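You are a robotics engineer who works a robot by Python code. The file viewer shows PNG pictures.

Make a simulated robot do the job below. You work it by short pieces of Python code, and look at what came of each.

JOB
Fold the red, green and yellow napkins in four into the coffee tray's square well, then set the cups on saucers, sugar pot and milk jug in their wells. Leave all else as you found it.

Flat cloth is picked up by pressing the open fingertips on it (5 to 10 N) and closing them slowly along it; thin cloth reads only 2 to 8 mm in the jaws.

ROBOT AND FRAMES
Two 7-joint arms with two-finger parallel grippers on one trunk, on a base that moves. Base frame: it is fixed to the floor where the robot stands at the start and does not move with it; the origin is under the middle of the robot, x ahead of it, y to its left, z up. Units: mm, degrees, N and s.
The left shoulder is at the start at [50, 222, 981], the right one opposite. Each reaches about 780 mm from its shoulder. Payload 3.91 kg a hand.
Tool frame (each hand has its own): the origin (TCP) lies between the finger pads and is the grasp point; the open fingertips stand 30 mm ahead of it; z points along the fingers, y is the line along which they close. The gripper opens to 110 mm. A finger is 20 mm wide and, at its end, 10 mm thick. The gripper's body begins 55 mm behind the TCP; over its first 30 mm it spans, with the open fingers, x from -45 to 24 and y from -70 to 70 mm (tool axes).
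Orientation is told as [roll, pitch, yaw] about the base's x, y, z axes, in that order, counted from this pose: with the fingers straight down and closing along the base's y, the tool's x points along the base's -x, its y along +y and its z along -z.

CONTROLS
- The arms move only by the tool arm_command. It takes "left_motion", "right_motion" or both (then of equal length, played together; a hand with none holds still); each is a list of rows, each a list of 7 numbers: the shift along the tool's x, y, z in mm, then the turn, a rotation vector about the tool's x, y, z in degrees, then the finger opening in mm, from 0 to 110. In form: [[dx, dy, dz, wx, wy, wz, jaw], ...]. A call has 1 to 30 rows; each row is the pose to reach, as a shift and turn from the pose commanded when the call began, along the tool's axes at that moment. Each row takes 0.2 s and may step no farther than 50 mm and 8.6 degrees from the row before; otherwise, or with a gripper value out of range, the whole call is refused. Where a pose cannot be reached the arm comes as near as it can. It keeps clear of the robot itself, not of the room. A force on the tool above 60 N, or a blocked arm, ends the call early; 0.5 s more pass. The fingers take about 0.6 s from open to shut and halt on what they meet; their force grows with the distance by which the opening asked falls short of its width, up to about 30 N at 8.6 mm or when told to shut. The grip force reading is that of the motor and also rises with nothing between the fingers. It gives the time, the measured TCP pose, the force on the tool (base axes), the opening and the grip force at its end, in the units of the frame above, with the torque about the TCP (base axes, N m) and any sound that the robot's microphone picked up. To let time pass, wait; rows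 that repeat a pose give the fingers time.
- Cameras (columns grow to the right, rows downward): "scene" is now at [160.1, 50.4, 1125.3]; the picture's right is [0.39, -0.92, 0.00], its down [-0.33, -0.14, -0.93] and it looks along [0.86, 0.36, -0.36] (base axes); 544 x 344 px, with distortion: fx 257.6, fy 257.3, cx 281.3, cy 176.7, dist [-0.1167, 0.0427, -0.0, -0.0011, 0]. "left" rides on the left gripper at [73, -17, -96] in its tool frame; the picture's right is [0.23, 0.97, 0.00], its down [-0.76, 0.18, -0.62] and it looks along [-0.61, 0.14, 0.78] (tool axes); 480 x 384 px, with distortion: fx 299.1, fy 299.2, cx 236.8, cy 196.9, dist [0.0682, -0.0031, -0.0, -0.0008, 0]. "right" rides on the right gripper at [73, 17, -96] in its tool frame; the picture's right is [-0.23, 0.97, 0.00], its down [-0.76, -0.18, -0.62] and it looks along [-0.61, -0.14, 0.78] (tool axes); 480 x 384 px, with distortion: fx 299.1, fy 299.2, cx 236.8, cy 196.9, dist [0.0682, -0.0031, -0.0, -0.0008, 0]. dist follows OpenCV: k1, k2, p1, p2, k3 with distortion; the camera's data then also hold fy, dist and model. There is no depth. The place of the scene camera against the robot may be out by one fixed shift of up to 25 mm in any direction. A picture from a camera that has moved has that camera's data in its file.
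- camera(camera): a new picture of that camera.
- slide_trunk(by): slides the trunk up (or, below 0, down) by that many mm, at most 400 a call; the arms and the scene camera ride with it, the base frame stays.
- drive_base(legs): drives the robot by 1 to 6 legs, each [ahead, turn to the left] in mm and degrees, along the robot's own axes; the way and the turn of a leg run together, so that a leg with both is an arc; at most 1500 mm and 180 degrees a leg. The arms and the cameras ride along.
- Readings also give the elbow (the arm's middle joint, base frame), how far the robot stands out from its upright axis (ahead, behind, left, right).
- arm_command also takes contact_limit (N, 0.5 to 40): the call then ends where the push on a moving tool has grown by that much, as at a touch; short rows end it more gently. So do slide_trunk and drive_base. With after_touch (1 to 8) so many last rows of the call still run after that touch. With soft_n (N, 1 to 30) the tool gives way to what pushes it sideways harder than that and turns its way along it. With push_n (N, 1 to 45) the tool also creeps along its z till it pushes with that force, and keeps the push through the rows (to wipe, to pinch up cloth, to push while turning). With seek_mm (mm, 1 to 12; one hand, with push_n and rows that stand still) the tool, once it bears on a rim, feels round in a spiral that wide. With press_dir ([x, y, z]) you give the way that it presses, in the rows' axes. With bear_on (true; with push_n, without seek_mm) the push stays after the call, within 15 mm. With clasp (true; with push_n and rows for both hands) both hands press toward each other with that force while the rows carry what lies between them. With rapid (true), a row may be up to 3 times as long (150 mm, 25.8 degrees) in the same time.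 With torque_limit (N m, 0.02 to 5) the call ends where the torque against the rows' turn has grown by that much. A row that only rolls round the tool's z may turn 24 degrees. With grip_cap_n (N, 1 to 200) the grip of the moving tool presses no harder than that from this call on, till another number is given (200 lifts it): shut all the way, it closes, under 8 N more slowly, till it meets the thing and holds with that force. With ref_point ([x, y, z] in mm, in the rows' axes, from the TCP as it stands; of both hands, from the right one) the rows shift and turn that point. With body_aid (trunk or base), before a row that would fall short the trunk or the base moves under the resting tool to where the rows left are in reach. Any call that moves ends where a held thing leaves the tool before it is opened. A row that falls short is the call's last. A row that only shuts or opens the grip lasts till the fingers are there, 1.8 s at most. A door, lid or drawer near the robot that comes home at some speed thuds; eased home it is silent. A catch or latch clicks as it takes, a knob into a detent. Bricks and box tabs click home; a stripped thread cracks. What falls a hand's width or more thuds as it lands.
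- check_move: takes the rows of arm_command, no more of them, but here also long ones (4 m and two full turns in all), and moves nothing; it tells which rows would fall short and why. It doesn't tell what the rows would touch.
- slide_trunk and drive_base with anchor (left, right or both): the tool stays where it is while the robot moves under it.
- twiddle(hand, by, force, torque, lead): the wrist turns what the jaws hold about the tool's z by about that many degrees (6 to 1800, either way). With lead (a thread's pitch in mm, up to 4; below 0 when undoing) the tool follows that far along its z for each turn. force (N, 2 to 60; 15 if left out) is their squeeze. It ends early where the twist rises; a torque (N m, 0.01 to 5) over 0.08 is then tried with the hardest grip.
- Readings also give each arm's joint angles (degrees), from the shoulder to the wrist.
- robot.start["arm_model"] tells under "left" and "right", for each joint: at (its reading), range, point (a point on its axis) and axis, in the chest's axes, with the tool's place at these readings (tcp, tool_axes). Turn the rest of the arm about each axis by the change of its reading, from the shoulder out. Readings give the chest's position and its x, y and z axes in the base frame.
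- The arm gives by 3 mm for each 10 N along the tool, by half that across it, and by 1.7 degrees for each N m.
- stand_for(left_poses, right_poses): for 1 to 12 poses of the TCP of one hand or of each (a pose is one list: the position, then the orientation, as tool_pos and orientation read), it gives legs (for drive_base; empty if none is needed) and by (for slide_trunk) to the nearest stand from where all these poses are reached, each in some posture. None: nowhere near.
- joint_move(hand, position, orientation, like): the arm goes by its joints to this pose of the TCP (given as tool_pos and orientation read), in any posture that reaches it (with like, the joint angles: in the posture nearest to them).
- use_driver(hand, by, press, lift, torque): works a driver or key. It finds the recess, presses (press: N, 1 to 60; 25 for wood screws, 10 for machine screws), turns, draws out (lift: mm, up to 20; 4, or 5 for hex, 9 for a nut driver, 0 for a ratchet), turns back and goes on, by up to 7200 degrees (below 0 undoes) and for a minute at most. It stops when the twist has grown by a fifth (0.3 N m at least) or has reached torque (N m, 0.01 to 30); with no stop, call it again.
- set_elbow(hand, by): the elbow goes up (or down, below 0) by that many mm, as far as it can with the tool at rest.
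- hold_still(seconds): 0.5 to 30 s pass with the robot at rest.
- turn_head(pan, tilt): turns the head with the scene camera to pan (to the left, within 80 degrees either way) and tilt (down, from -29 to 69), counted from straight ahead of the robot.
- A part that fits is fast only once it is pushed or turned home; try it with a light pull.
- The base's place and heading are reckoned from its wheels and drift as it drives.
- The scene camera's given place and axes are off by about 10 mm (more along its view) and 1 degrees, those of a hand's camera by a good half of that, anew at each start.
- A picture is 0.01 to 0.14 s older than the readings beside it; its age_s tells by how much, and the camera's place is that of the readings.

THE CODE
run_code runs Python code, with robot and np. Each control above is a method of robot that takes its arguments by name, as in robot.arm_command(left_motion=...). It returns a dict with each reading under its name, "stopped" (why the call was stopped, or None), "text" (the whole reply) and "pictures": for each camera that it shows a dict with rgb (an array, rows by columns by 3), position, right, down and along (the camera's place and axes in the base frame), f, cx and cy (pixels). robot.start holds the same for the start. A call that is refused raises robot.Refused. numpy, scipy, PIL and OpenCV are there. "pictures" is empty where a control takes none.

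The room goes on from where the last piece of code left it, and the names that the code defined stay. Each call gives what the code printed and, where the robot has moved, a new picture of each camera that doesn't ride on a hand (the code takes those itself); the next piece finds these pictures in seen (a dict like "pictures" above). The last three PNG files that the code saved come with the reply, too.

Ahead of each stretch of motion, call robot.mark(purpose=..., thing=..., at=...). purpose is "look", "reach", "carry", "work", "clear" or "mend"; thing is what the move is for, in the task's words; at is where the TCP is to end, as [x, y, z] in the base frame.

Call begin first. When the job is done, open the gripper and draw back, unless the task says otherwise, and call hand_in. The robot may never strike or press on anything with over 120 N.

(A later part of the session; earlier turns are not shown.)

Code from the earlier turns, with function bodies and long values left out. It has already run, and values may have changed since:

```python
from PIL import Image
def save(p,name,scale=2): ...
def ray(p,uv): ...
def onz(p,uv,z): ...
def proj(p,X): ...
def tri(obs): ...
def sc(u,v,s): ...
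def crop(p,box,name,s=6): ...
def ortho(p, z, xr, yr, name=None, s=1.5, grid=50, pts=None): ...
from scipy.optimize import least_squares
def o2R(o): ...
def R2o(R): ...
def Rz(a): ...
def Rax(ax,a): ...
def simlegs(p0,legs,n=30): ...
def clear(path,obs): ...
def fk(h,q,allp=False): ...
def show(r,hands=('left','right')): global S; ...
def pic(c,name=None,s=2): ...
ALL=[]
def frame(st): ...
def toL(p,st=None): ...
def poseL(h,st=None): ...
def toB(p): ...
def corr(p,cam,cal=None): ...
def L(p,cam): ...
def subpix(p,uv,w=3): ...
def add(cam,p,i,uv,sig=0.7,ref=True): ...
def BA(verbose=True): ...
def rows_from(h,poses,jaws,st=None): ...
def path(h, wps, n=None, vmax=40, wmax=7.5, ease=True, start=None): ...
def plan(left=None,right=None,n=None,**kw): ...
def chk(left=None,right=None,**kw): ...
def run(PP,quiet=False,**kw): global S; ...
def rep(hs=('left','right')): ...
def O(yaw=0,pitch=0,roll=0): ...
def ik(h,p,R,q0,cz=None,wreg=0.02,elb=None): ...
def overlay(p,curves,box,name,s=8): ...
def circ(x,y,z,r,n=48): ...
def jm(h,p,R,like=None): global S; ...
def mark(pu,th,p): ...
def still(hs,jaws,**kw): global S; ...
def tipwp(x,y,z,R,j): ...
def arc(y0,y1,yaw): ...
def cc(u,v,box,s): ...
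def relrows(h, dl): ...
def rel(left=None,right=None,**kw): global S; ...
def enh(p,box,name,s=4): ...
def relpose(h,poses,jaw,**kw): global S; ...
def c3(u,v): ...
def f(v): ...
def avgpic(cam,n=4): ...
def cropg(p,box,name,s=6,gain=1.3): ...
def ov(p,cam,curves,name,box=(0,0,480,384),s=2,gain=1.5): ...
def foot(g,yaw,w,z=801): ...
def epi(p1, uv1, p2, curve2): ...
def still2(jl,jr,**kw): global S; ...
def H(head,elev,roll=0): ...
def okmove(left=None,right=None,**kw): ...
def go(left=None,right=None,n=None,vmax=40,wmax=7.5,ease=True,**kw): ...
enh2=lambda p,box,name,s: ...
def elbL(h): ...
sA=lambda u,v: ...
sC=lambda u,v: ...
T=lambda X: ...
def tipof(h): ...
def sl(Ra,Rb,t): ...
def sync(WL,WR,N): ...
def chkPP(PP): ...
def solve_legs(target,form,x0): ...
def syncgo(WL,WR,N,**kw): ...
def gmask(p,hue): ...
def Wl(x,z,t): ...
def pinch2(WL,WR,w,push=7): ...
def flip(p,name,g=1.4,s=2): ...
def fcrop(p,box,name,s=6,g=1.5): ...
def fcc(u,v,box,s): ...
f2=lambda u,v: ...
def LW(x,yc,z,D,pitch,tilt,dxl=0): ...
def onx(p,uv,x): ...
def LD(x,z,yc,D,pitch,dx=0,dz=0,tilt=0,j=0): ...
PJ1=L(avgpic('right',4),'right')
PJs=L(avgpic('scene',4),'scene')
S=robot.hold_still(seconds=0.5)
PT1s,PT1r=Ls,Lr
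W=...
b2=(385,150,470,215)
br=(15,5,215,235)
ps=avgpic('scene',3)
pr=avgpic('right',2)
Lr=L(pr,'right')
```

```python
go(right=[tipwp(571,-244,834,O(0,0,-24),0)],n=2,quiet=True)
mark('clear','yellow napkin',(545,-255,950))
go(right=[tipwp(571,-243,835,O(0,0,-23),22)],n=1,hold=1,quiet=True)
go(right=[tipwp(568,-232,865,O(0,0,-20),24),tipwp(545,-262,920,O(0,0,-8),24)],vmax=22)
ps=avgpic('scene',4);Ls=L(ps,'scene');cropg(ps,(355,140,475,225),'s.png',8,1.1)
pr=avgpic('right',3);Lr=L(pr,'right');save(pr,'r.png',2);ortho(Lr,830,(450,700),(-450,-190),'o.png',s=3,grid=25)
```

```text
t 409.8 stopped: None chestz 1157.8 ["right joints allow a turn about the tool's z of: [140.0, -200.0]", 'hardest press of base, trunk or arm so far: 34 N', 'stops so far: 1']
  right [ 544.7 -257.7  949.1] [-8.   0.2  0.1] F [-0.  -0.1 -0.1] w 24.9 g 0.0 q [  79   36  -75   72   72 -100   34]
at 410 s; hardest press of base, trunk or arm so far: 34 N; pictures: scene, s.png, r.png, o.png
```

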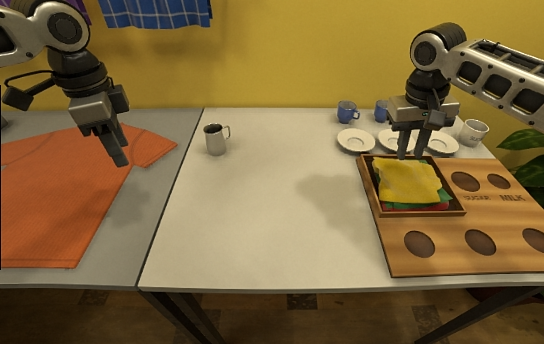

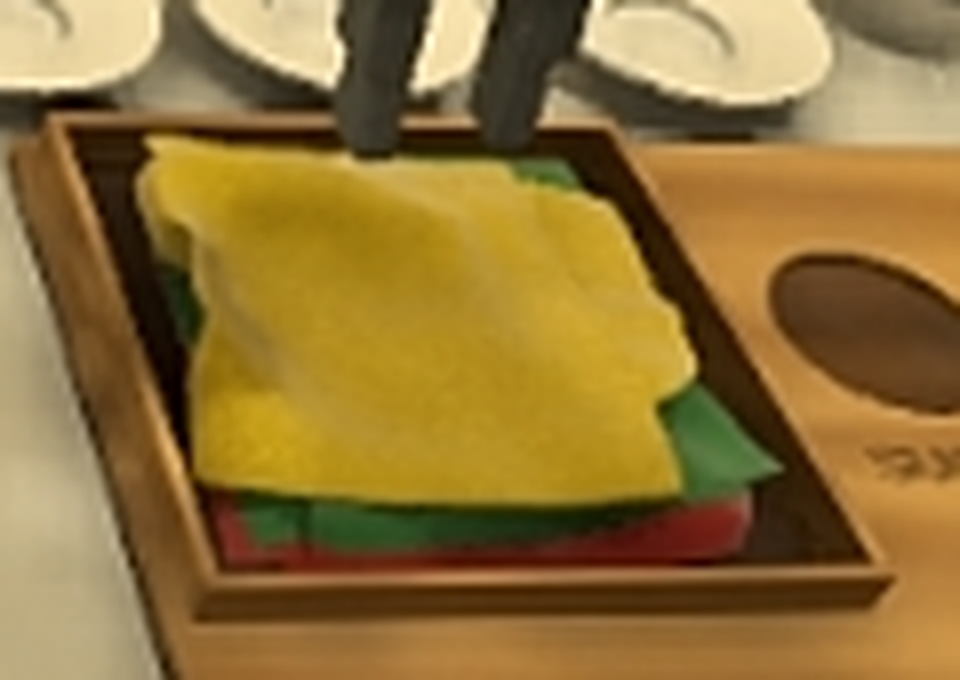

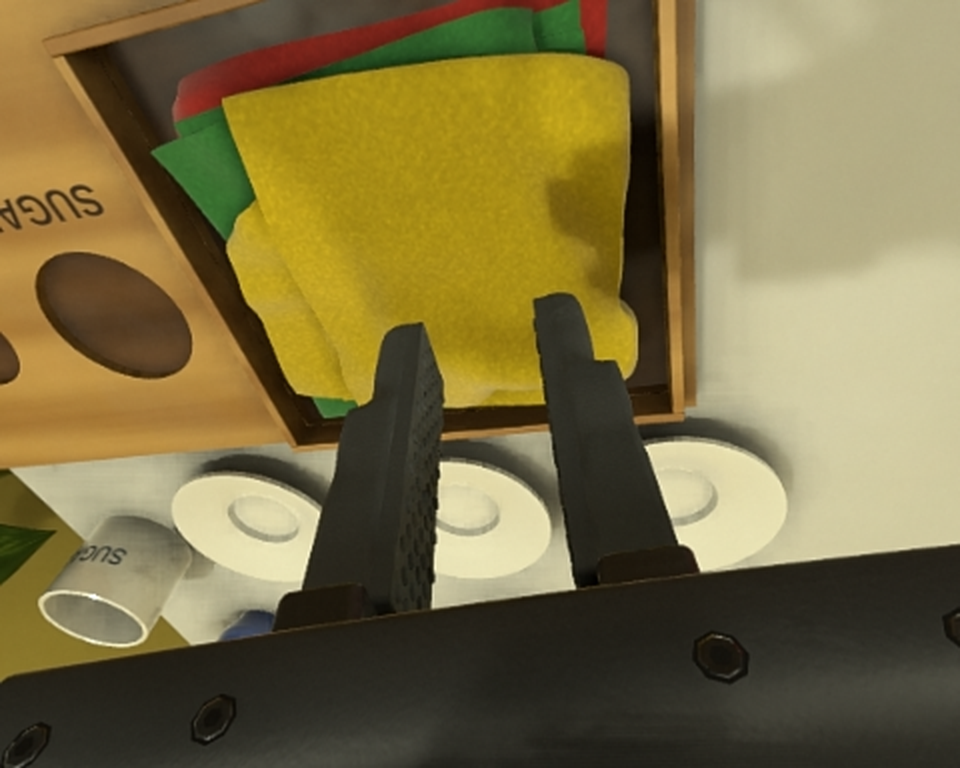

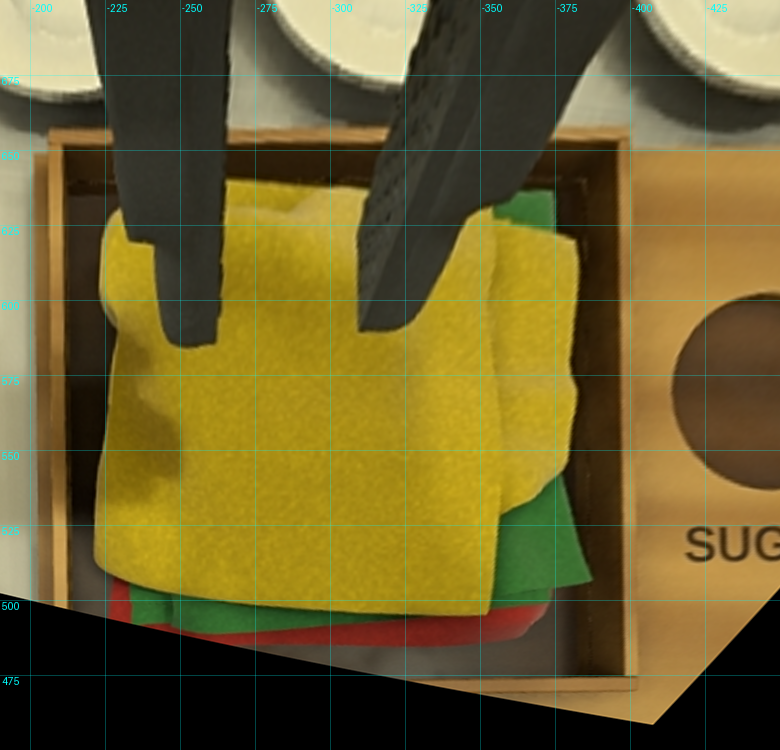

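```python
b=(355,140,475,225)
print('yellow near right',tri([(Ls,cc(683,497,b,8)),(Lr,sc(222,98,2))]))
print('green corner',tri([(Ls,cc(783,468,b,8)),(Lr,sc(151,152,2))]))
print('yellow near left',tri([(Ls,cc(196,482,b,8)),(Lr,sc(624,68,2))]))
print('yellow far right',tri([(Ls,cc(605,201,b,8)),(Lr,sc(297,394,2))]))
print('yellow far left bulge',tri([(Ls,cc(135,185,b,8)),(Lr,sc(637,360,2))]))
print('rim',tri([(Ls,cc(893,575,b,8)),(Lr,sc(43,41,2))]),tri([(Ls,cc(46,113,b,8)),(Lr,sc(683,419,2))]))
print('bump',tri([(Ls,cc(695,372,b,8)),(Lr,sc(226,243,2))]))
```

```text
yellow near right (array([ 495.8, -352.8,  827.2]), [0.5, 0.5])
green corner (array([ 507.7, -389.7,  825.7]), [0.5, 0.5])
yellow near left (array([ 516.9, -221.2,  808. ]), [0.2, 0.2])
yellow far right (array([ 633. , -392.8,  813.3]), [0.7, 0.7])
yellow far left bulge (array([ 623.2, -224. ,  826.6]), [0.3, 0.3])
rim (array([ 470.5, -405.8,  824.2]), [0.6, 0.6]) (array([ 664.1, -205.4,  821. ]), [0.2, 0.2])
bump (array([ 544.7, -379.3,  825.8]), [0.8, 0.8])
at 410 s; hardest press of base, trunk or arm so far: 34 N; pictures: none, as the robot has not moved
```

```python
PN_r=L(avgpic('right',6),'right');PN_s=L(avgpic('scene',8),'scene')
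cropg(PT1r,(325,125,465,295),'a.png',6,0.95)
cropg(PT1r,(80,165,220,325),'b.png',6,0.95)
cropg(PJs,(325,90,505,170),'c.png',6,1.0)
```

```text
at 410 s; hardest press of base, trunk or arm so far: 34 N; pictures: a.png, b.png, c.png
```

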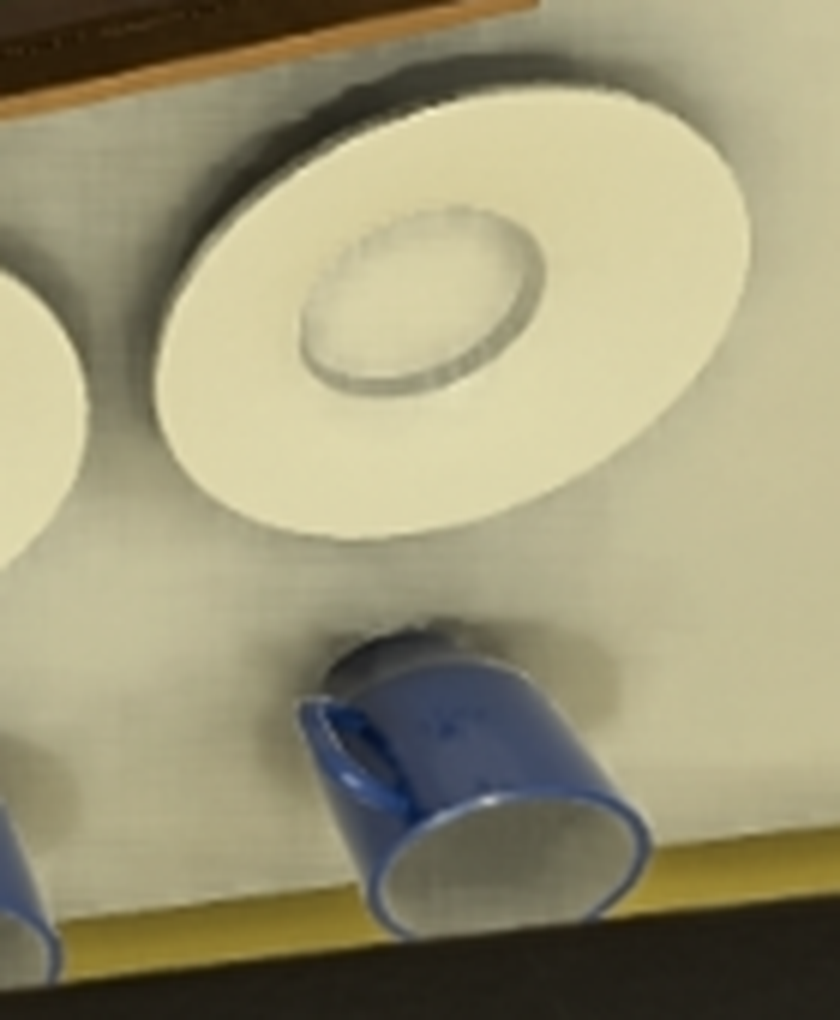

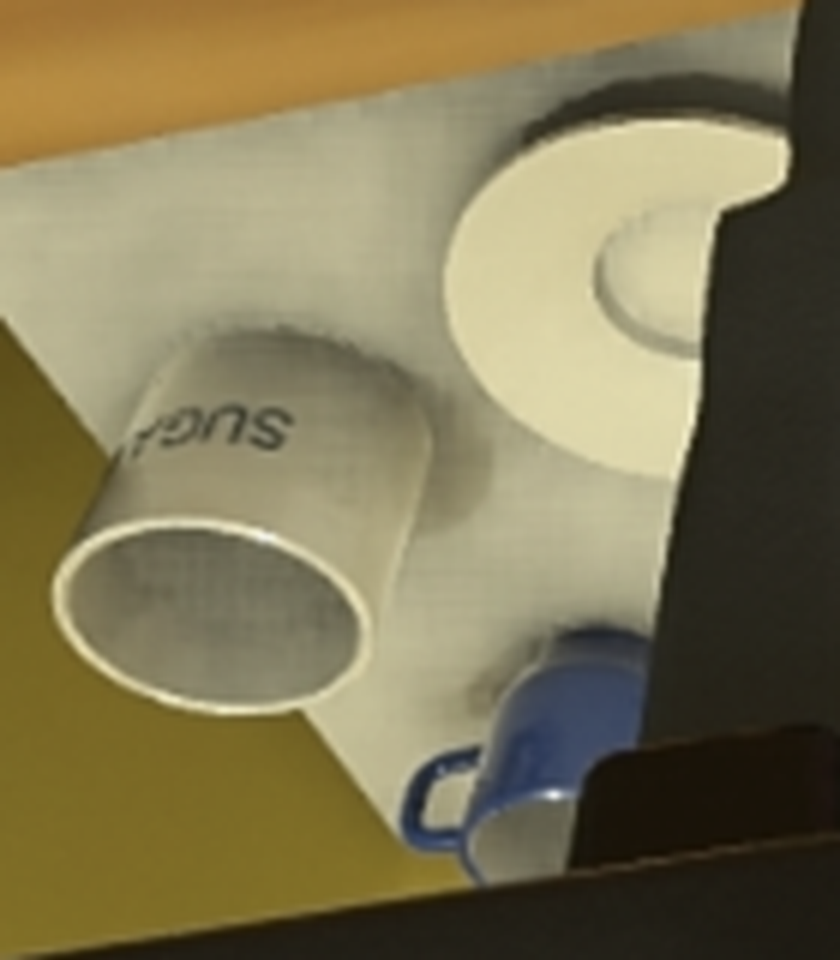

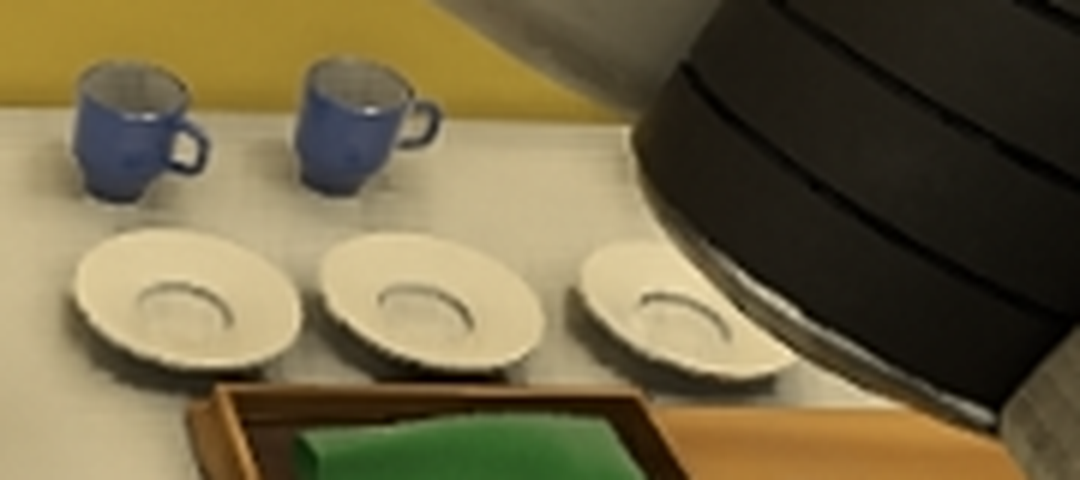

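```python
from scipy.ndimage import map_coordinates
def edgepts(p,c,rng=3.0,pol=0,n=72,thr=12,ang=None,ch=None):
    t=np.linspace(0,2*np.pi,n,endpoint=False) if ang is None else np.radians(np.linspace(*ang,n))
    P=np.stack([c[0]+c[3]*np.cos(t),c[1]+c[3]*np.sin(t),c[2]+0*t],1)
    uv=proj(p,P);uv2=proj(p,np.stack([c[0]+c[3]*np.cos(t+.01),c[1]+c[3]*np.sin(t+.01),c[2]+0*t],1));uc=proj(p,[c[:3]])[0]
    tg=uv2-uv;nr=np.stack([tg[:,1],-tg[:,0]],1);nr/=np.linalg.norm(nr,axis=1)[:,None];nr*=np.sign(((uv-uc)*nr).sum(1))[:,None]
    g=p['rgb'].astype('f4').mean(2) if ch is None else p['rgb'].astype('f4')@np.array(ch,'f4')
    s=np.arange(-rng-1,rng+1.01,.25);out=[]
    for a,b_ in zip(uv,nr):
        q=a+s[:,None]*b_
        if q.min()<1 or q[:,0].max()>g.shape[1]-2 or q[:,1].max()>g.shape[0]-2: continue
        v=map_coordinates(g,[q[:,1],q[:,0]],order=3 if False else 1);d=v[8:]-v[:-8];d=abs(d) if pol==0 else d*pol
        k=d.argmax()
        if d[k]<thr or k in(0,len(d)-1): continue
        w=np.maximum(d[max(0,k-4):k+5]-d[k]*.6,0);ss=(s[4:-4][max(0,k-4):k+5]*w).sum()/w.sum()
        out.append(a+ss*b_)
    return np.array(out).reshape(-1,2)
def fitc(views,c,fix=(),rngs=(5,3,2),**kw):
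    c=np.array(c,float);free=[i for i in range(4) if i not in fix]
    for rng in rngs:
        E=[edgepts(p,c,rng,**kw) for p in views];D=[ray(p,e) if len(e) else None for p,e in zip(views,E)]
        def f(v):
            cc_=c.copy();cc_[free]=v;r=[]
            for p,d in zip(views,D):
                if d is None: continue
                o=p['position'];X=o+d*((cc_[2]-o[2])/d[:,2])[:,None];r+=list((np.hypot(X[:,0]-cc_[0],X[:,1]-cc_[1])-cc_[3])*250/np.linalg.norm(o-cc_[:3]))
            return np.array(r)
        s=least_squares(f,c[free],loss='cauchy',f_scale=.5);c[free]=s.x
    print(c.round(1),[len(e) for e in E],'med',np.median(abs(s.fun)).round(2));return c
def c0(p,uvs,z):
    X=onz(p,uvs,z);A=np.c_[2*X[:,:2],np.ones(len(X))];v=np.linalg.lstsq(A,(X[:,:2]**2).sum(1),rcond=None)[0];return np.array([v[0],v[1],z,np.sqrt(v[2]+v[0]**2+v[1]**2)])
bA=(325,125,465,295)
uvs=[cc(*u,bA,6) for u in[(156,380),(350,540),(600,460),(750,240),(560,86),(300,175)]]
for z in (810,815,820,825): print(c0(PT1r,uvs,z).round(1),c0(PJ1,[sc(*u,2) for u in[(73,510),(165,457),(264,522),(190,576)]],z).round(1))
S1=fitc([PT1r,PJ1,PJs,PN_r],c0(PT1r,uvs,819),pol=-1)
for v in[PT1r,PJ1,PJs,PN_r]: fitc([v],S1,fix=(2,),pol=-1)
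```

```text
[ 742.2 -205.5  810.    55.7] [ 741.1 -213.8  810.    55.7]
[ 738.  -207.9  815.    54.7] [ 736.6 -209.6  815.    54.7]
[ 733.8 -210.3  820.    53.8] [ 732.  -205.5  820.    53.7]
[ 729.6 -212.7  825.    52.9] [ 727.5 -201.3  825.    52.7]
[ 735.9 -209.2  816.5   54.3] [72, 72, 72, 36] med 0.27
[ 736.2 -208.9  816.5   54.6] [72] med 0.09
[ 736.  -209.5  816.5   54.1] [71] med 0.12
[ 733.9 -208.5  816.5   54.3] [72] med 0.1
[ 737.2 -211.8  816.5   55.8] [38] med 0.36
at 410 s; hardest press of base, trunk or arm so far: 34 N; pictures: none, as the robot has not moved
```

```python
PS396=L([p for c,p in ALL if c=='scene' and abs(p['state']['clock']-364.5)<20 and p['state']['clock']<347][-1],'scene')
S2=fitc([PJs,PN_r,PT1r],[735,-328,817,54.3],fix=(2,3),pol=-1,rngs=(6,3,2))
S3=fitc([PN_r,PT1r,PS396],[732,-460,817,54.3],fix=(2,3),pol=-1,rngs=(6,3,2))
bB=(80,165,220,325)
uv=[cc(*u,bB,6) for u in[(54,592),(190,519),(330,565),(372,640),(240,714),(100,668)]]
for z in(850,860,870): print(c0(PT1r,uv,z).round(1),c0(PN_r,[sc(*u,2) for u in[(39,606),(80,591),(148,628),(118,646)]],z).round(1))
for i,(c,p) in enumerate(ALL):
    if c!='scene' and i>0 and ALL[i-1][0]!=c:
        q=L(p,c)
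        uvq=proj(q,[[130,0,790]])[0];dz=(np.array([130,0,790])-q['position'])@q['along']
        if dz>0 and 0<uvq[0]<480 and 0<uvq[1]<270 and dz/np.linalg.norm(np.array([130,0,790])-q['position'])>.68: print(i,c,p['state']['clock'],q['position'].round(),uvq.round(),p['state']['chest position'][2])
```

```text
[ 739.  -331.5  817.    54.3] [72, 43, 39] med 0.4
[ 736.9 -465.6  817.    54.3] [53, 48, 72] med 0.32
[ 774.3 -586.3  850.    34.4] [ 776.8 -591.5  850.    35.3]
[ 763.5 -577.6  860.    33.1] [ 760.2 -572.2  860.    33.4]
[ 752.7 -568.8  870.    31.8] [ 743.6 -553.   870.    31.5]
125 right 176.0 [ 473. -115. 1292.] [ 84. 268.] 1232.1
251 right 305.2 [ 451. -100. 1360.] [26. 50.] 1227.9
321 right 350.7 [ 445. -212.  932.] [457. 133.] 1158.9
at 410 s; hardest press of base, trunk or arm so far: 34 N; pictures: none, as the robot has not moved
```

```python
for i,(c,p) in enumerate(ALL):
    if c!='scene' and i>0 and ALL[i-1][0]!=c:
        q=L(p,c)
        X=np.array([[100,0,z] for z in(650,800,950)]);uvq=proj(q,X);d=X-q['position'];cs=d@q['along']/np.linalg.norm(d,axis=1)
        if ((cs>.62)&(uvq[:,0]>0)&(uvq[:,0]<480)&(uvq[:,1]>0)&(uvq[:,1]<290)).any(): print(i,c,p['state']['clock'],q['position'].round(),uvq.round().tolist(),p['state']['chest position'][2])
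print(robot.start['text'][:1500])
```

```text
68 left 124.2 [500. 251. 991.] [[190.0, 277.0], [176.0, 366.0], [150.0, 532.0]] 1090.4
82 left 136.9 [ 490.  223. 1004.] [[245.0, 266.0], [247.0, 350.0], [251.0, 507.0]] 1091.7
125 right 176.0 [ 473. -115. 1292.] [[115.0, 266.0], [65.0, 278.0], [-26.0, 298.0]] 1232.1
126 left 176.0 [ 475.  143. 1294.] [[470.0, 75.0], [547.0, 64.0], [716.0, 40.0]] 1232.1
251 right 305.2 [ 451. -100. 1360.] [[53.0, 67.0], [1.0, 45.0], [-101.0, 2.0]] 1227.9
320 left 350.7 [455. 177. 928.] [[88.0, 57.0], [-49.0, 84.0], [-389.0, 145.0]] 1158.9
321 right 350.7 [ 445. -212.  932.] [[368.0, 88.0], [487.0, 124.0], [751.0, 198.0]] 1158.9
clock: 0.0
left_tool_pos: [302.1, 414.4, 993.3]
left_orientation: [0.0, 0.0, 0.2]
left_contact_force: [0.0, 0.0, 0.0]
left_ft_torque: [0.0, 0.0, 0.0]
left_grip_width: 110.0
left_grasp_force: 0.2
left_joint angles: [15.1, 112.5, 8.9, 108.1, 119.4, -105.2, 21.0]
left_elbow: [39.0, 496.0, 1099.0]
right_tool_pos: [403.7, 7.3, 981.9]
right_orientation: [0.0, 0.0, -0.1]
right_contact_force: [0.0, 0.0, 0.0]
right_ft_torque: [0.0, 0.0, 0.0]
right_grip_width: 110.0
right_grasp_force: 0.0
right_joint angles: [108.6, 10.2, -77.0, 83.6, -72.8, 107.6, -101.7]
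right_elbow: [329.0, -256.0, 1079.0]
trunk travel left (down, up): [-223.0, 260.0]
robot x, y, heading: [-4.2, -1.7, -0.0]
stands out: [450.0, 290.0, 560.0, 320.0]
chest position: [0.0, -0.0, 980.5]
chest axes: [[1.0, 0.0, 0.0], [0.0, 1.0, 0.0], [0.0, 0.0, 1.0]]
head pan, tilt: [22.8, 21.2]
at 410 s; hardest press of base, trunk or arm so far: 34 N; pictures: none, as the robot has not moved
```

```python
idx=[i for i,(c,p) in enumerate(ALL) if c=='right' and abs(p['state']['clock']-288.7)<.2];print(idx)
def lines(xs,ys=(-120,120),zs=(500,1100)):
    return [np.array([[x,y,z] for z in np.linspace(*zs,12)]) for x in xs for y in [0]]
ims=[]
for i in (idx[-1],320,321,125,126,251):
    c,p=ALL[i];ims.append(np.clip(p['rgb'].astype('f4')*1.6,0,255).astype('u1'))
Image.fromarray(np.vstack([np.hstack(ims[:3]),np.hstack(ims[3:])])).save('a.png')
```

```text
[230, 231, 232, 239, 240, 241]
at 410 s; hardest press of base, trunk or arm so far: 34 N; pictures: a.png
```

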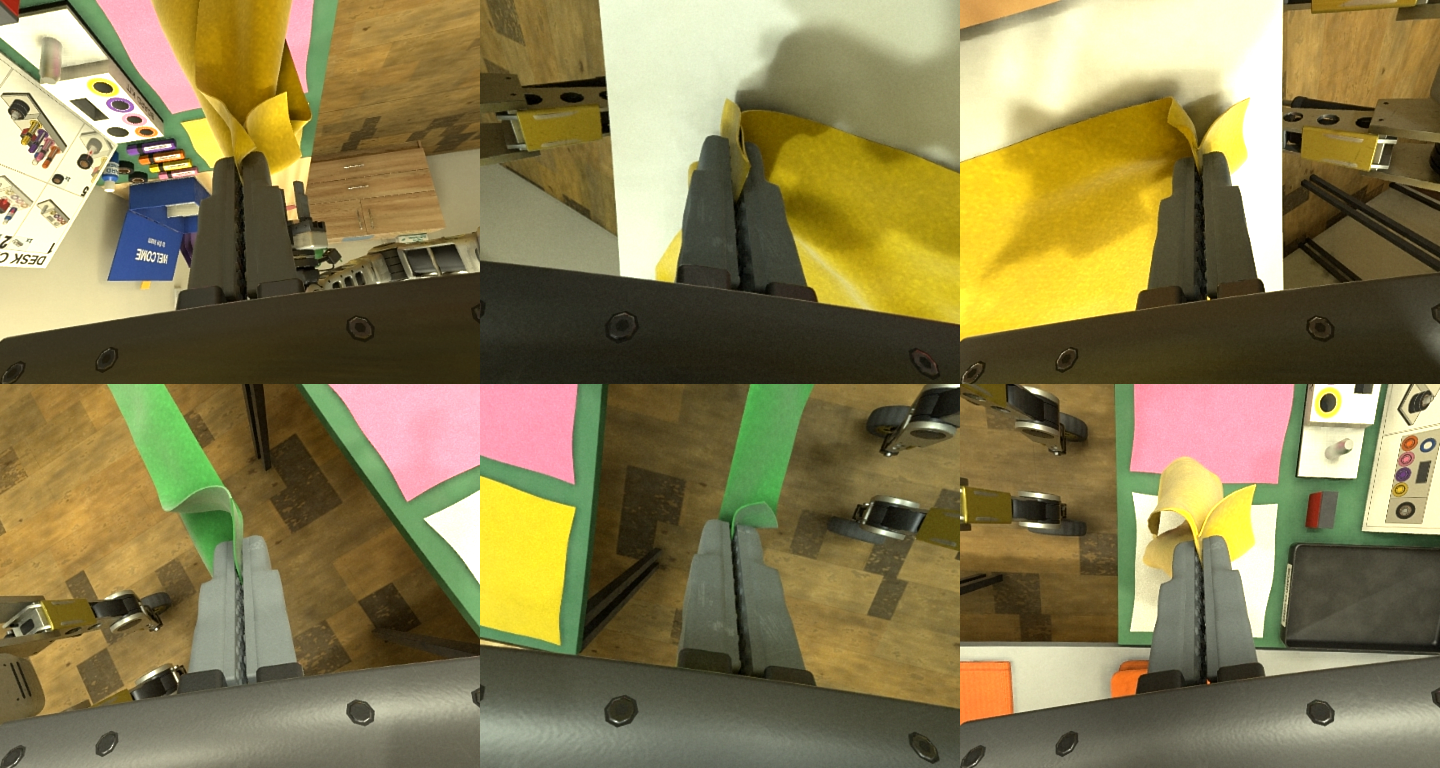

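```python
def ony(p,uv,y):
    d=ray(p,uv)[0];o=p['position'];return (o+d*(y-o[1])/d[1]).round()
q=L(ALL[321][1],'right');q0=L(ALL[320][1],'left')
cropg(ALL[321][1],(300,0,480,280),'a.png',4,2);cropg(ALL[320][1],(0,0,150,280),'b.png',4,2.5)
for uv in[(416,100),(412,172),(430,140),(343,128),(325,110)]: print(uv,[ony(q,uv,y) for y in(70,120,170)])
for uv in[(37,75),(20,115),(38,112),(120,105)]: print(uv,[ony(q0,uv,y) for y in(-70,-120,-170)])
```

```text
(416, 100) [array([-21.,  70., 647.]), array([-104.,  120.,  597.]), array([-187.,  170.,  546.])]
(412, 172) [array([133.,  70., 759.]), array([ 77., 120., 728.]), array([ 22., 170., 697.])]
(430, 140) [array([ 61.,  70., 731.]), array([ -7., 120., 695.]), array([-75., 170., 659.])]
(343, 128) [array([112.,  70., 621.]), array([ 52., 120., 566.]), array([ -7., 170., 511.])]
(325, 110) [array([ 89.,  70., 556.]), array([ 26., 120., 489.]), array([-37., 170., 422.])]
(37, 75) [array([-18., -70., 652.]), array([-114., -120.,  596.]), array([-210., -170.,  540.])]
(20, 115) [array([ 66., -70., 735.]), array([ -13., -120.,  696.]), array([ -92., -170.,  657.])]
(38, 112) [array([ 71., -70., 716.]), array([  -7., -120.,  673.]), array([ -84., -170.,  630.])]
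(120, 105) [array([117., -70., 621.]), array([  48., -120.,  559.]), array([ -20., -170.,  496.])]
at 410 s; hardest press of base, trunk or arm so far: 34 N; pictures: a.png, b.png
```

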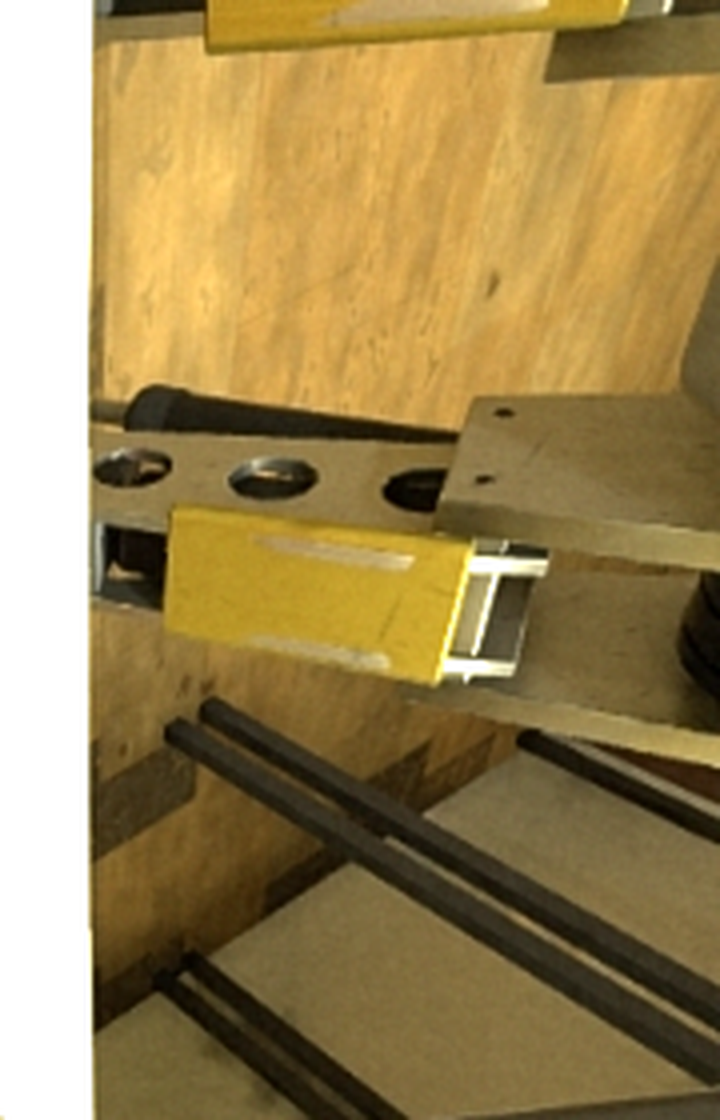

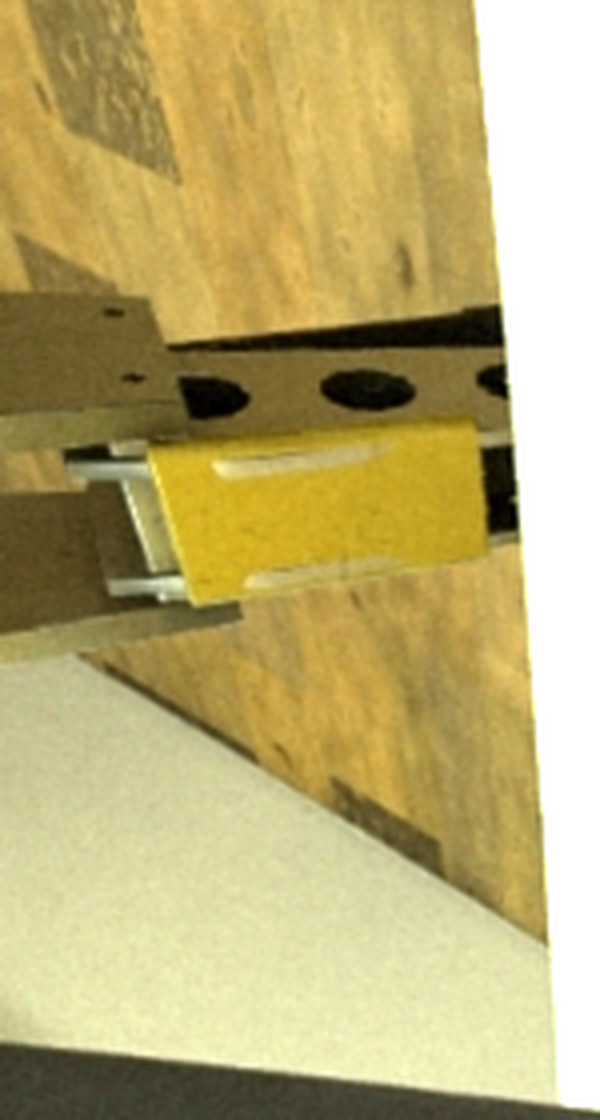

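```python
sc_list=[p for c,p in ALL if c=='scene' and 345<p['state']['clock']<347 or c=='scene' and 368<p['state']['clock']<372]
print([(p['state']['clock']) for p in sc_list])
PSc=L(sc_list[-1],'scene');bC=(325,92,500,165)
cropg(PSc,bC,'a.png',7,1.1)
cropg(PJ1,(360,125,470,225),'b.png',8,1.0)
cropg(PJs,(195,115,245,165),'c.png',12,1.0)
```

```text
[369.8, 369.8, 369.8, 369.8, 369.8, 369.8]
at 410 s; hardest press of base, trunk or arm so far: 34 N; pictures: a.png, b.png, c.png
```

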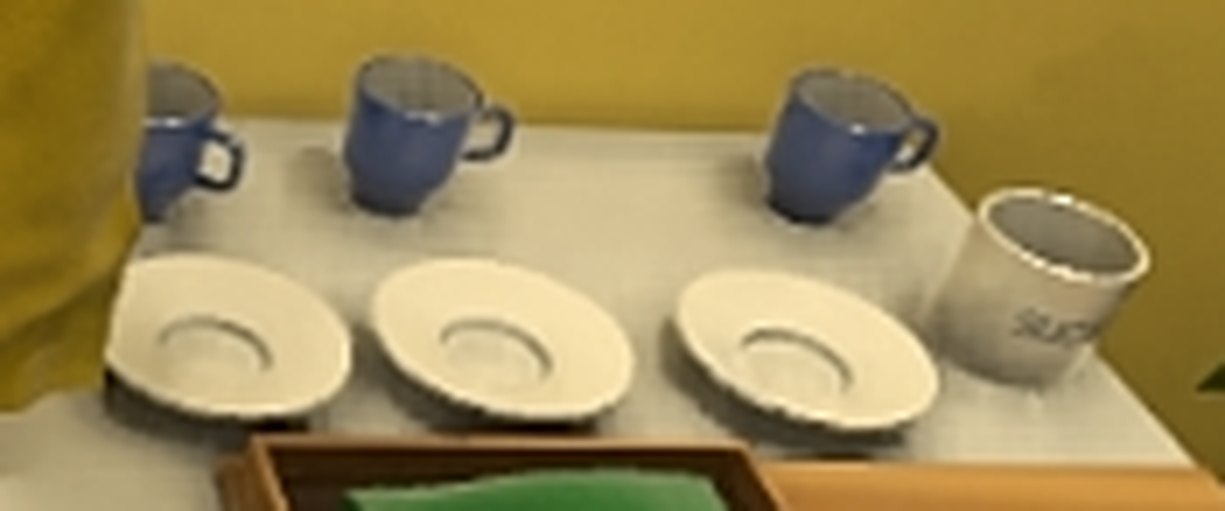

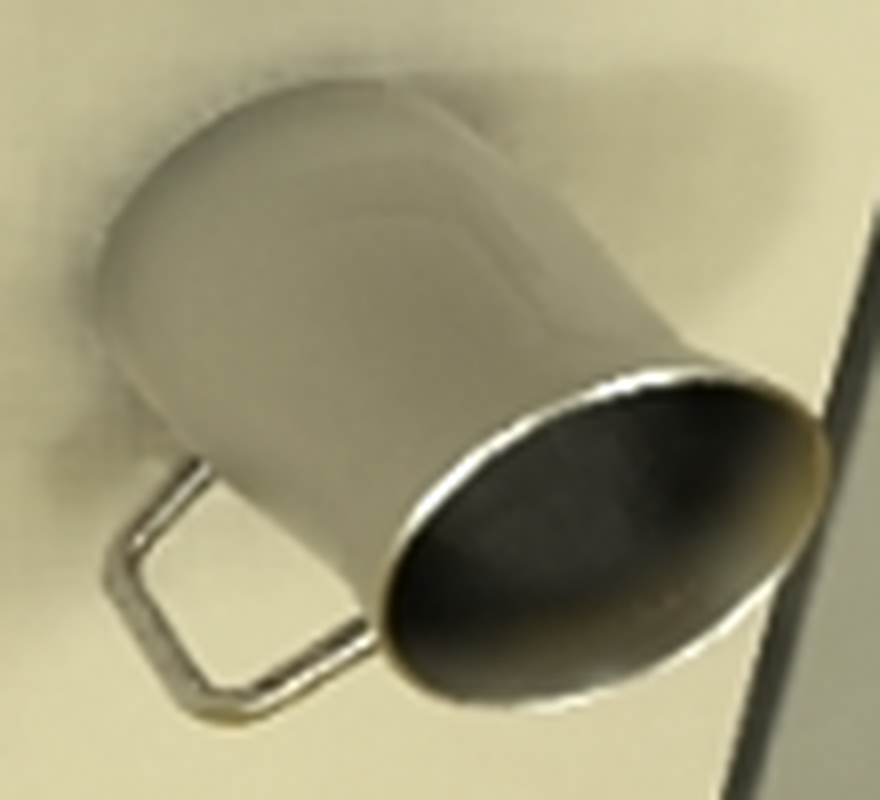

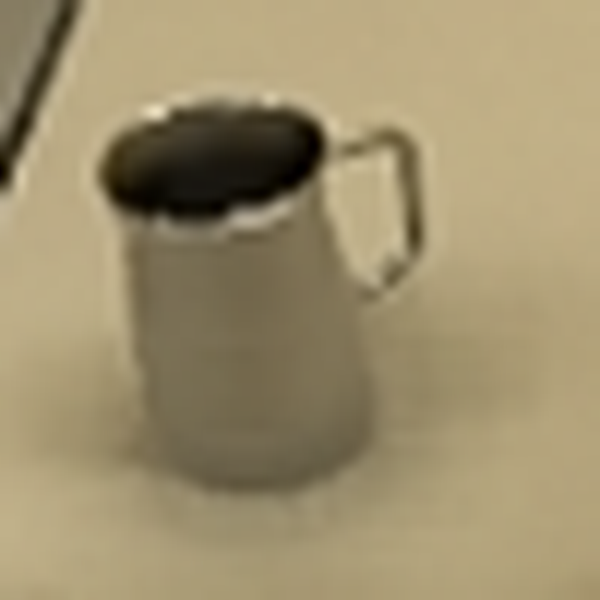

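```python
def fitm(obs,c,fix=()):
    c=np.array(c,float);free=[i for i in range(4) if i not in fix];D=[(p['position'],ray(p,uv)) for p,uv in obs]
    def f(v):
        k=c.copy();k[free]=v;r=[]
        for o,d in D:
            X=o+d*((k[2]-o[2])/d[:,2])[:,None];r+=list((np.hypot(X[:,0]-k[0],X[:,1]-k[1])-k[3])*250/np.linalg.norm(o-k[:3]))
        return np.array(r)
    s=least_squares(f,c[free]);c[free]=s.x;print(c.round(1),'rms',np.sqrt((s.fun**2).mean()).round(2));return c
def U(pts,box,s): return [cc(u,v,box,s) for u,v in pts]
bJ=(360,125,470,225);bJs=(195,115,245,165);bS=(325,90,505,170)
print('jug');JT=fitm([(PJ1,U([(378,620),(440,480),(600,378),(760,375),(833,475),(750,605),(540,712),(420,690)],bJ,8)),(PJs,U([(97,178),(150,110),(240,98),(330,150),(270,220),(170,238)],bJs,12))],[697,182,875,26])
JB=fitm([(PJ1,U([(95,290),(130,190),(220,110),(340,76)],bJ,8)),(PJs,U([(155,450),(250,492),(340,470),(378,420)],bJs,12))],[697,182,800,26],fix=(2,))
print('handle',tri([(PJ1,cc(215,715,bJ,8)),(PJs,cc(402,135,bJs,12))]),tri([(PJ1,cc(115,570,bJ,8)),(PJs,cc(420,250,bJs,12))]))
print('cup1');C1=fitm([(PT1r,U([(368,895),(420,825),(520,790),(610,795),(655,850),(625,900)],bA,6)),(PJs,U([(76,85),(100,63),(150,60),(190,92),(160,120),(105,115)],bS,6))],[855,-195,860,28])
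print('foot',fitm([(PT1r,U([(322,680),(360,642),(430,630)],bA,6)),(PJs,U([(84,190),(110,203),(142,194)],bS,6))],[855,-195,800,18],fix=(2,)))
print('handle',tri([(PT1r,cc(345,785,bA,6)),(PJs,cc(203,138,bS,6))]),tri([(PT1r,cc(305,712,bA,6)),(PJs,cc(198,170,bS,6))]))
C2=fitm([(PSc,U([(357,80),(385,56),(440,58),(485,95),(455,122),(390,115)],bC,7))],[855,-315,C1[2],C1[3]],fix=(2,3))
C3=fitm([(PSc,U([(790,88),(815,69),(870,76),(912,115),(880,135),(820,120)],bC,7))],[855,-515,C1[2],C1[3]],fix=(2,3))
print('sugar');SG=fitm([(PT1r,uv),(PN_r,[sc(*u,2) for u in[(39,606),(80,591),(148,628),(118,646)]]),(PSc,U([(978,210),(1020,188),(1100,203),(1150,260),(1110,288),(1030,262)],bC,7))],[762,-575,860,33])
print(fitm([(PT1r,U([(185,340),(270,325),(360,350),(425,405)],bB,6)),(PSc,U([(930,330),(970,368),(1040,385)],bC,7))],[762,-575,800,33],fix=(2,)))
print('wells');WS=fitc([PT1r,PN_r,PSc],[570,-468,810,36],pol=1,rngs=(8,4,2));WM=fitc([PT1r,PSc],[570,-563,810,28.5],pol=1,fix=(2,),rngs=(8,4,2))
WR_=[fitc([PSc],[400,y,810,31.5],pol=1,fix=(2,),rngs=(8,4,2)) for y in(-273,-408,-543)]
```

```text
jug
[708.2 187.7 865.9  26.2] rms 0.46
[700.5 182.8 800.   26.1] rms 0.27
handle (array([733.8, 149.4, 855.7]), [0.0, 0.0]) (array([731.5, 149.3, 825.5]), [0.5, 0.5])
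cup1
[ 863.9 -198.2  853.6   29.8] rms 0.75
[ 861.9 -197.3  800.    22.9] rms 0.67
foot [ 861.9 -197.3  800.    22.9]
handle (array([ 834.6, -231.8,  844.1]), [2.3, 2.3]) (array([ 832.8, -232.9,  824.8]), [1.3, 1.3])
[ 872.  -324.3  853.6   29.8] rms 0.59
[ 876.2 -536.1  853.6   29.8] rms 0.45
sugar
[ 568.2 -395.8  974.1   43.6] rms 8.23
[ 765.  -579.6  800.    34.3] rms 0.34
[ 765.  -579.6  800.    34.3]
wells
[ 580.3 -468.5  808.5   36.2] [72, 72, 72] med 0.13
[ 580.7 -562.   810.    28.1] [72, 72] med 0.16
[ 402.1 -274.6  810.    31.3] [72] med 0.08
[ 403.4 -409.3  810.    31.2] [72] med 0.06
[ 405.2 -543.7  810.    31. ] [38] med 0.04
at 410 s; hardest press of base, trunk or arm so far: 34 N; pictures: none, as the robot has not moved
```

```python
for z in (740,800,870,940):
    R=O(-90,55,0)
    P=[(np.array([420,100,1000.]),O(-90,20,0)),(tipwp(300,0,z,R,0)[0],R)]+[(tipwp(x,0,z,R,0)[0],R) for x in range(220,39,-15)]
    r=robot.check_move(left_motion=rows_from('left',P,[0]*len(P)));print(z,list(range(220,39,-15)),r['text'][:700])
```

```text
740 [220, 205, 190, 175, 160, 145, 130, 115, 100, 85, 70, 55, 40] left hand would fall short: row 9, 10, 11, 12, 13, 14, 15 (row 9: the arm would meet the robot's body; short by 12.0 mm and 0.0 degrees; no clear posture reaches the last pose from here; it does with the base -100.0 mm ahead and 0.0 to the left and the trunk moved by -150.0; with body_aid the robot looks for a place from which the rows are in reach)
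800 [220, 205, 190, 175, 160, 145, 130, 115, 100, 85, 70, 55, 40] left hand would fall short: row 10, 11, 12, 13, 14, 15 (row 10: the arm would meet the robot's body; short by 8.0 mm and 0.0 degrees; no clear posture reaches the last pose from here; it does with the base -100.0 mm ahead and 0.0 to the left; with body_aid the robot looks for a place from which the rows are in reach)
870 [220, 205, 190, 175, 160, 145, 130, 115, 100, 85, 70, 55, 40] left hand would fall short: row 10, 11, 12, 13, 14, 15 (row 10: the arm would meet the robot's body; short by 8.0 mm and 0.0 degrees; no clear posture reaches the last pose from here; it does with the base -100.0 mm ahead and 0.0 to the left; with body_aid the robot looks for a place from which the rows are in reach)
940 [220, 205, 190, 175, 160, 145, 130, 115, 100, 85, 70, 55, 40] left hand would fall short: row 10, 11, 12, 13, 14, 15 (row 10: the arm would meet the robot's body; short by 9.0 mm and 0.0 degrees; no clear posture reaches the last pose from here; it does with the base -100.0 mm ahead and 0.0 to the left; with body_aid the robot looks for a place from which the rows are in reach)
at 410 s; hardest press of base, trunk or arm so far: 34 N; pictures: scene
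```

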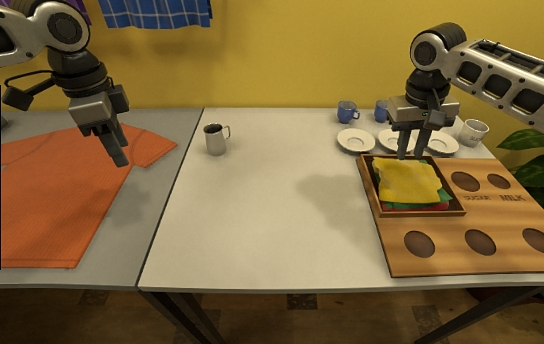

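```python
OLD=dict(S1=S1,S2=S2,S3=S3,C1=np.array([863,-198,855,29.]),C2=C2,C3=C3,SG=np.array([765,-579.6,858,34.3]),J=np.array([702,184,872,26.]),WS=WS,WM=WM,W1=WR_[0],W2=WR_[1],W3=WR_[2])
OLDST={k:v for k,v in S.items() if k not in('pictures','text')}
form=lambda v:[(-20,-72),(v[0],0),(v[1],72.6)]
v=least_squares(lambda v:simlegs((0,0,0),form(v))[-1][:2]-[105,-240],[150,100]).x
legs=[[round(float(a),1),round(float(b),1)] for a,b in form(v)];P=simlegs((0,0,0),legs)
h=np.radians(P[:,2]);print(legs,(P[:,0]+120*np.cos(h)-190*np.sin(h)).max(),clear(P,[(335,250,20),(343,-593,20)]))
```

```text
[[-20.0, -72.0], [225.9, 0.0], [66.3, 72.6]] 287.0306456662873 [18.1 29.4]
at 410 s; hardest press of base, trunk or arm so far: 34 N; pictures: none, as the robot has not moved
```

```python
form=lambda v:[(-35,-72),(v[0],0),(v[1],72.6)]
v=least_squares(lambda v:simlegs((0,0,0),form(v))[-1][:2]-[80,-240],[150,100]).x
legs=[[round(float(a),1),round(float(b),1)] for a,b in form(v)];P=simlegs((0,0,0),legs)
h=np.radians(P[:,2]);print(legs,(P[:,0]+120*np.cos(h)-190*np.sin(h)).max(),clear(P,[(335,250,20),(343,-593,20)]))
mark('reach','saucers',(739,-331,840))
S=robot.drive_base(legs=legs);rep();print(S['robot x, y, heading'])
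ps=avgpic('scene',6);Ls=L(ps,'scene');save(ps,'s.png',2)
ortho(Ls,810,(180,880),(-450,480),'o.png',s=1.1,grid=50)
```

```text
[[-35.0, -72.0], [250.7, 0.0], [38.3, 72.6]] 279.5397678908058 [19.6 40.7]
t 418.0 stopped: None chestz 1157.8 ['hardest press of base, trunk or arm so far: 34 N', 'stops so far: 1']
  left [500.1 300.3 984.1] [  0.    0.1 -65. ] F [-1.6 -0.4  1.2] w 51.0 g 0.1 q [ 96  52 -96  86  94 -89 -31]
  right [ 544.3 -257.9  949. ] [-8.1  0.2  0.1] F [ 0.5  0.1 -2.4] w 24.9 g 0.0 q [  79   36  -75   73   72 -100   34]
[106.6, 271.2, 12.3]
at 418 s; hardest press of base, trunk or arm so far: 34 N; pictures: scene, s.png, o.png
```

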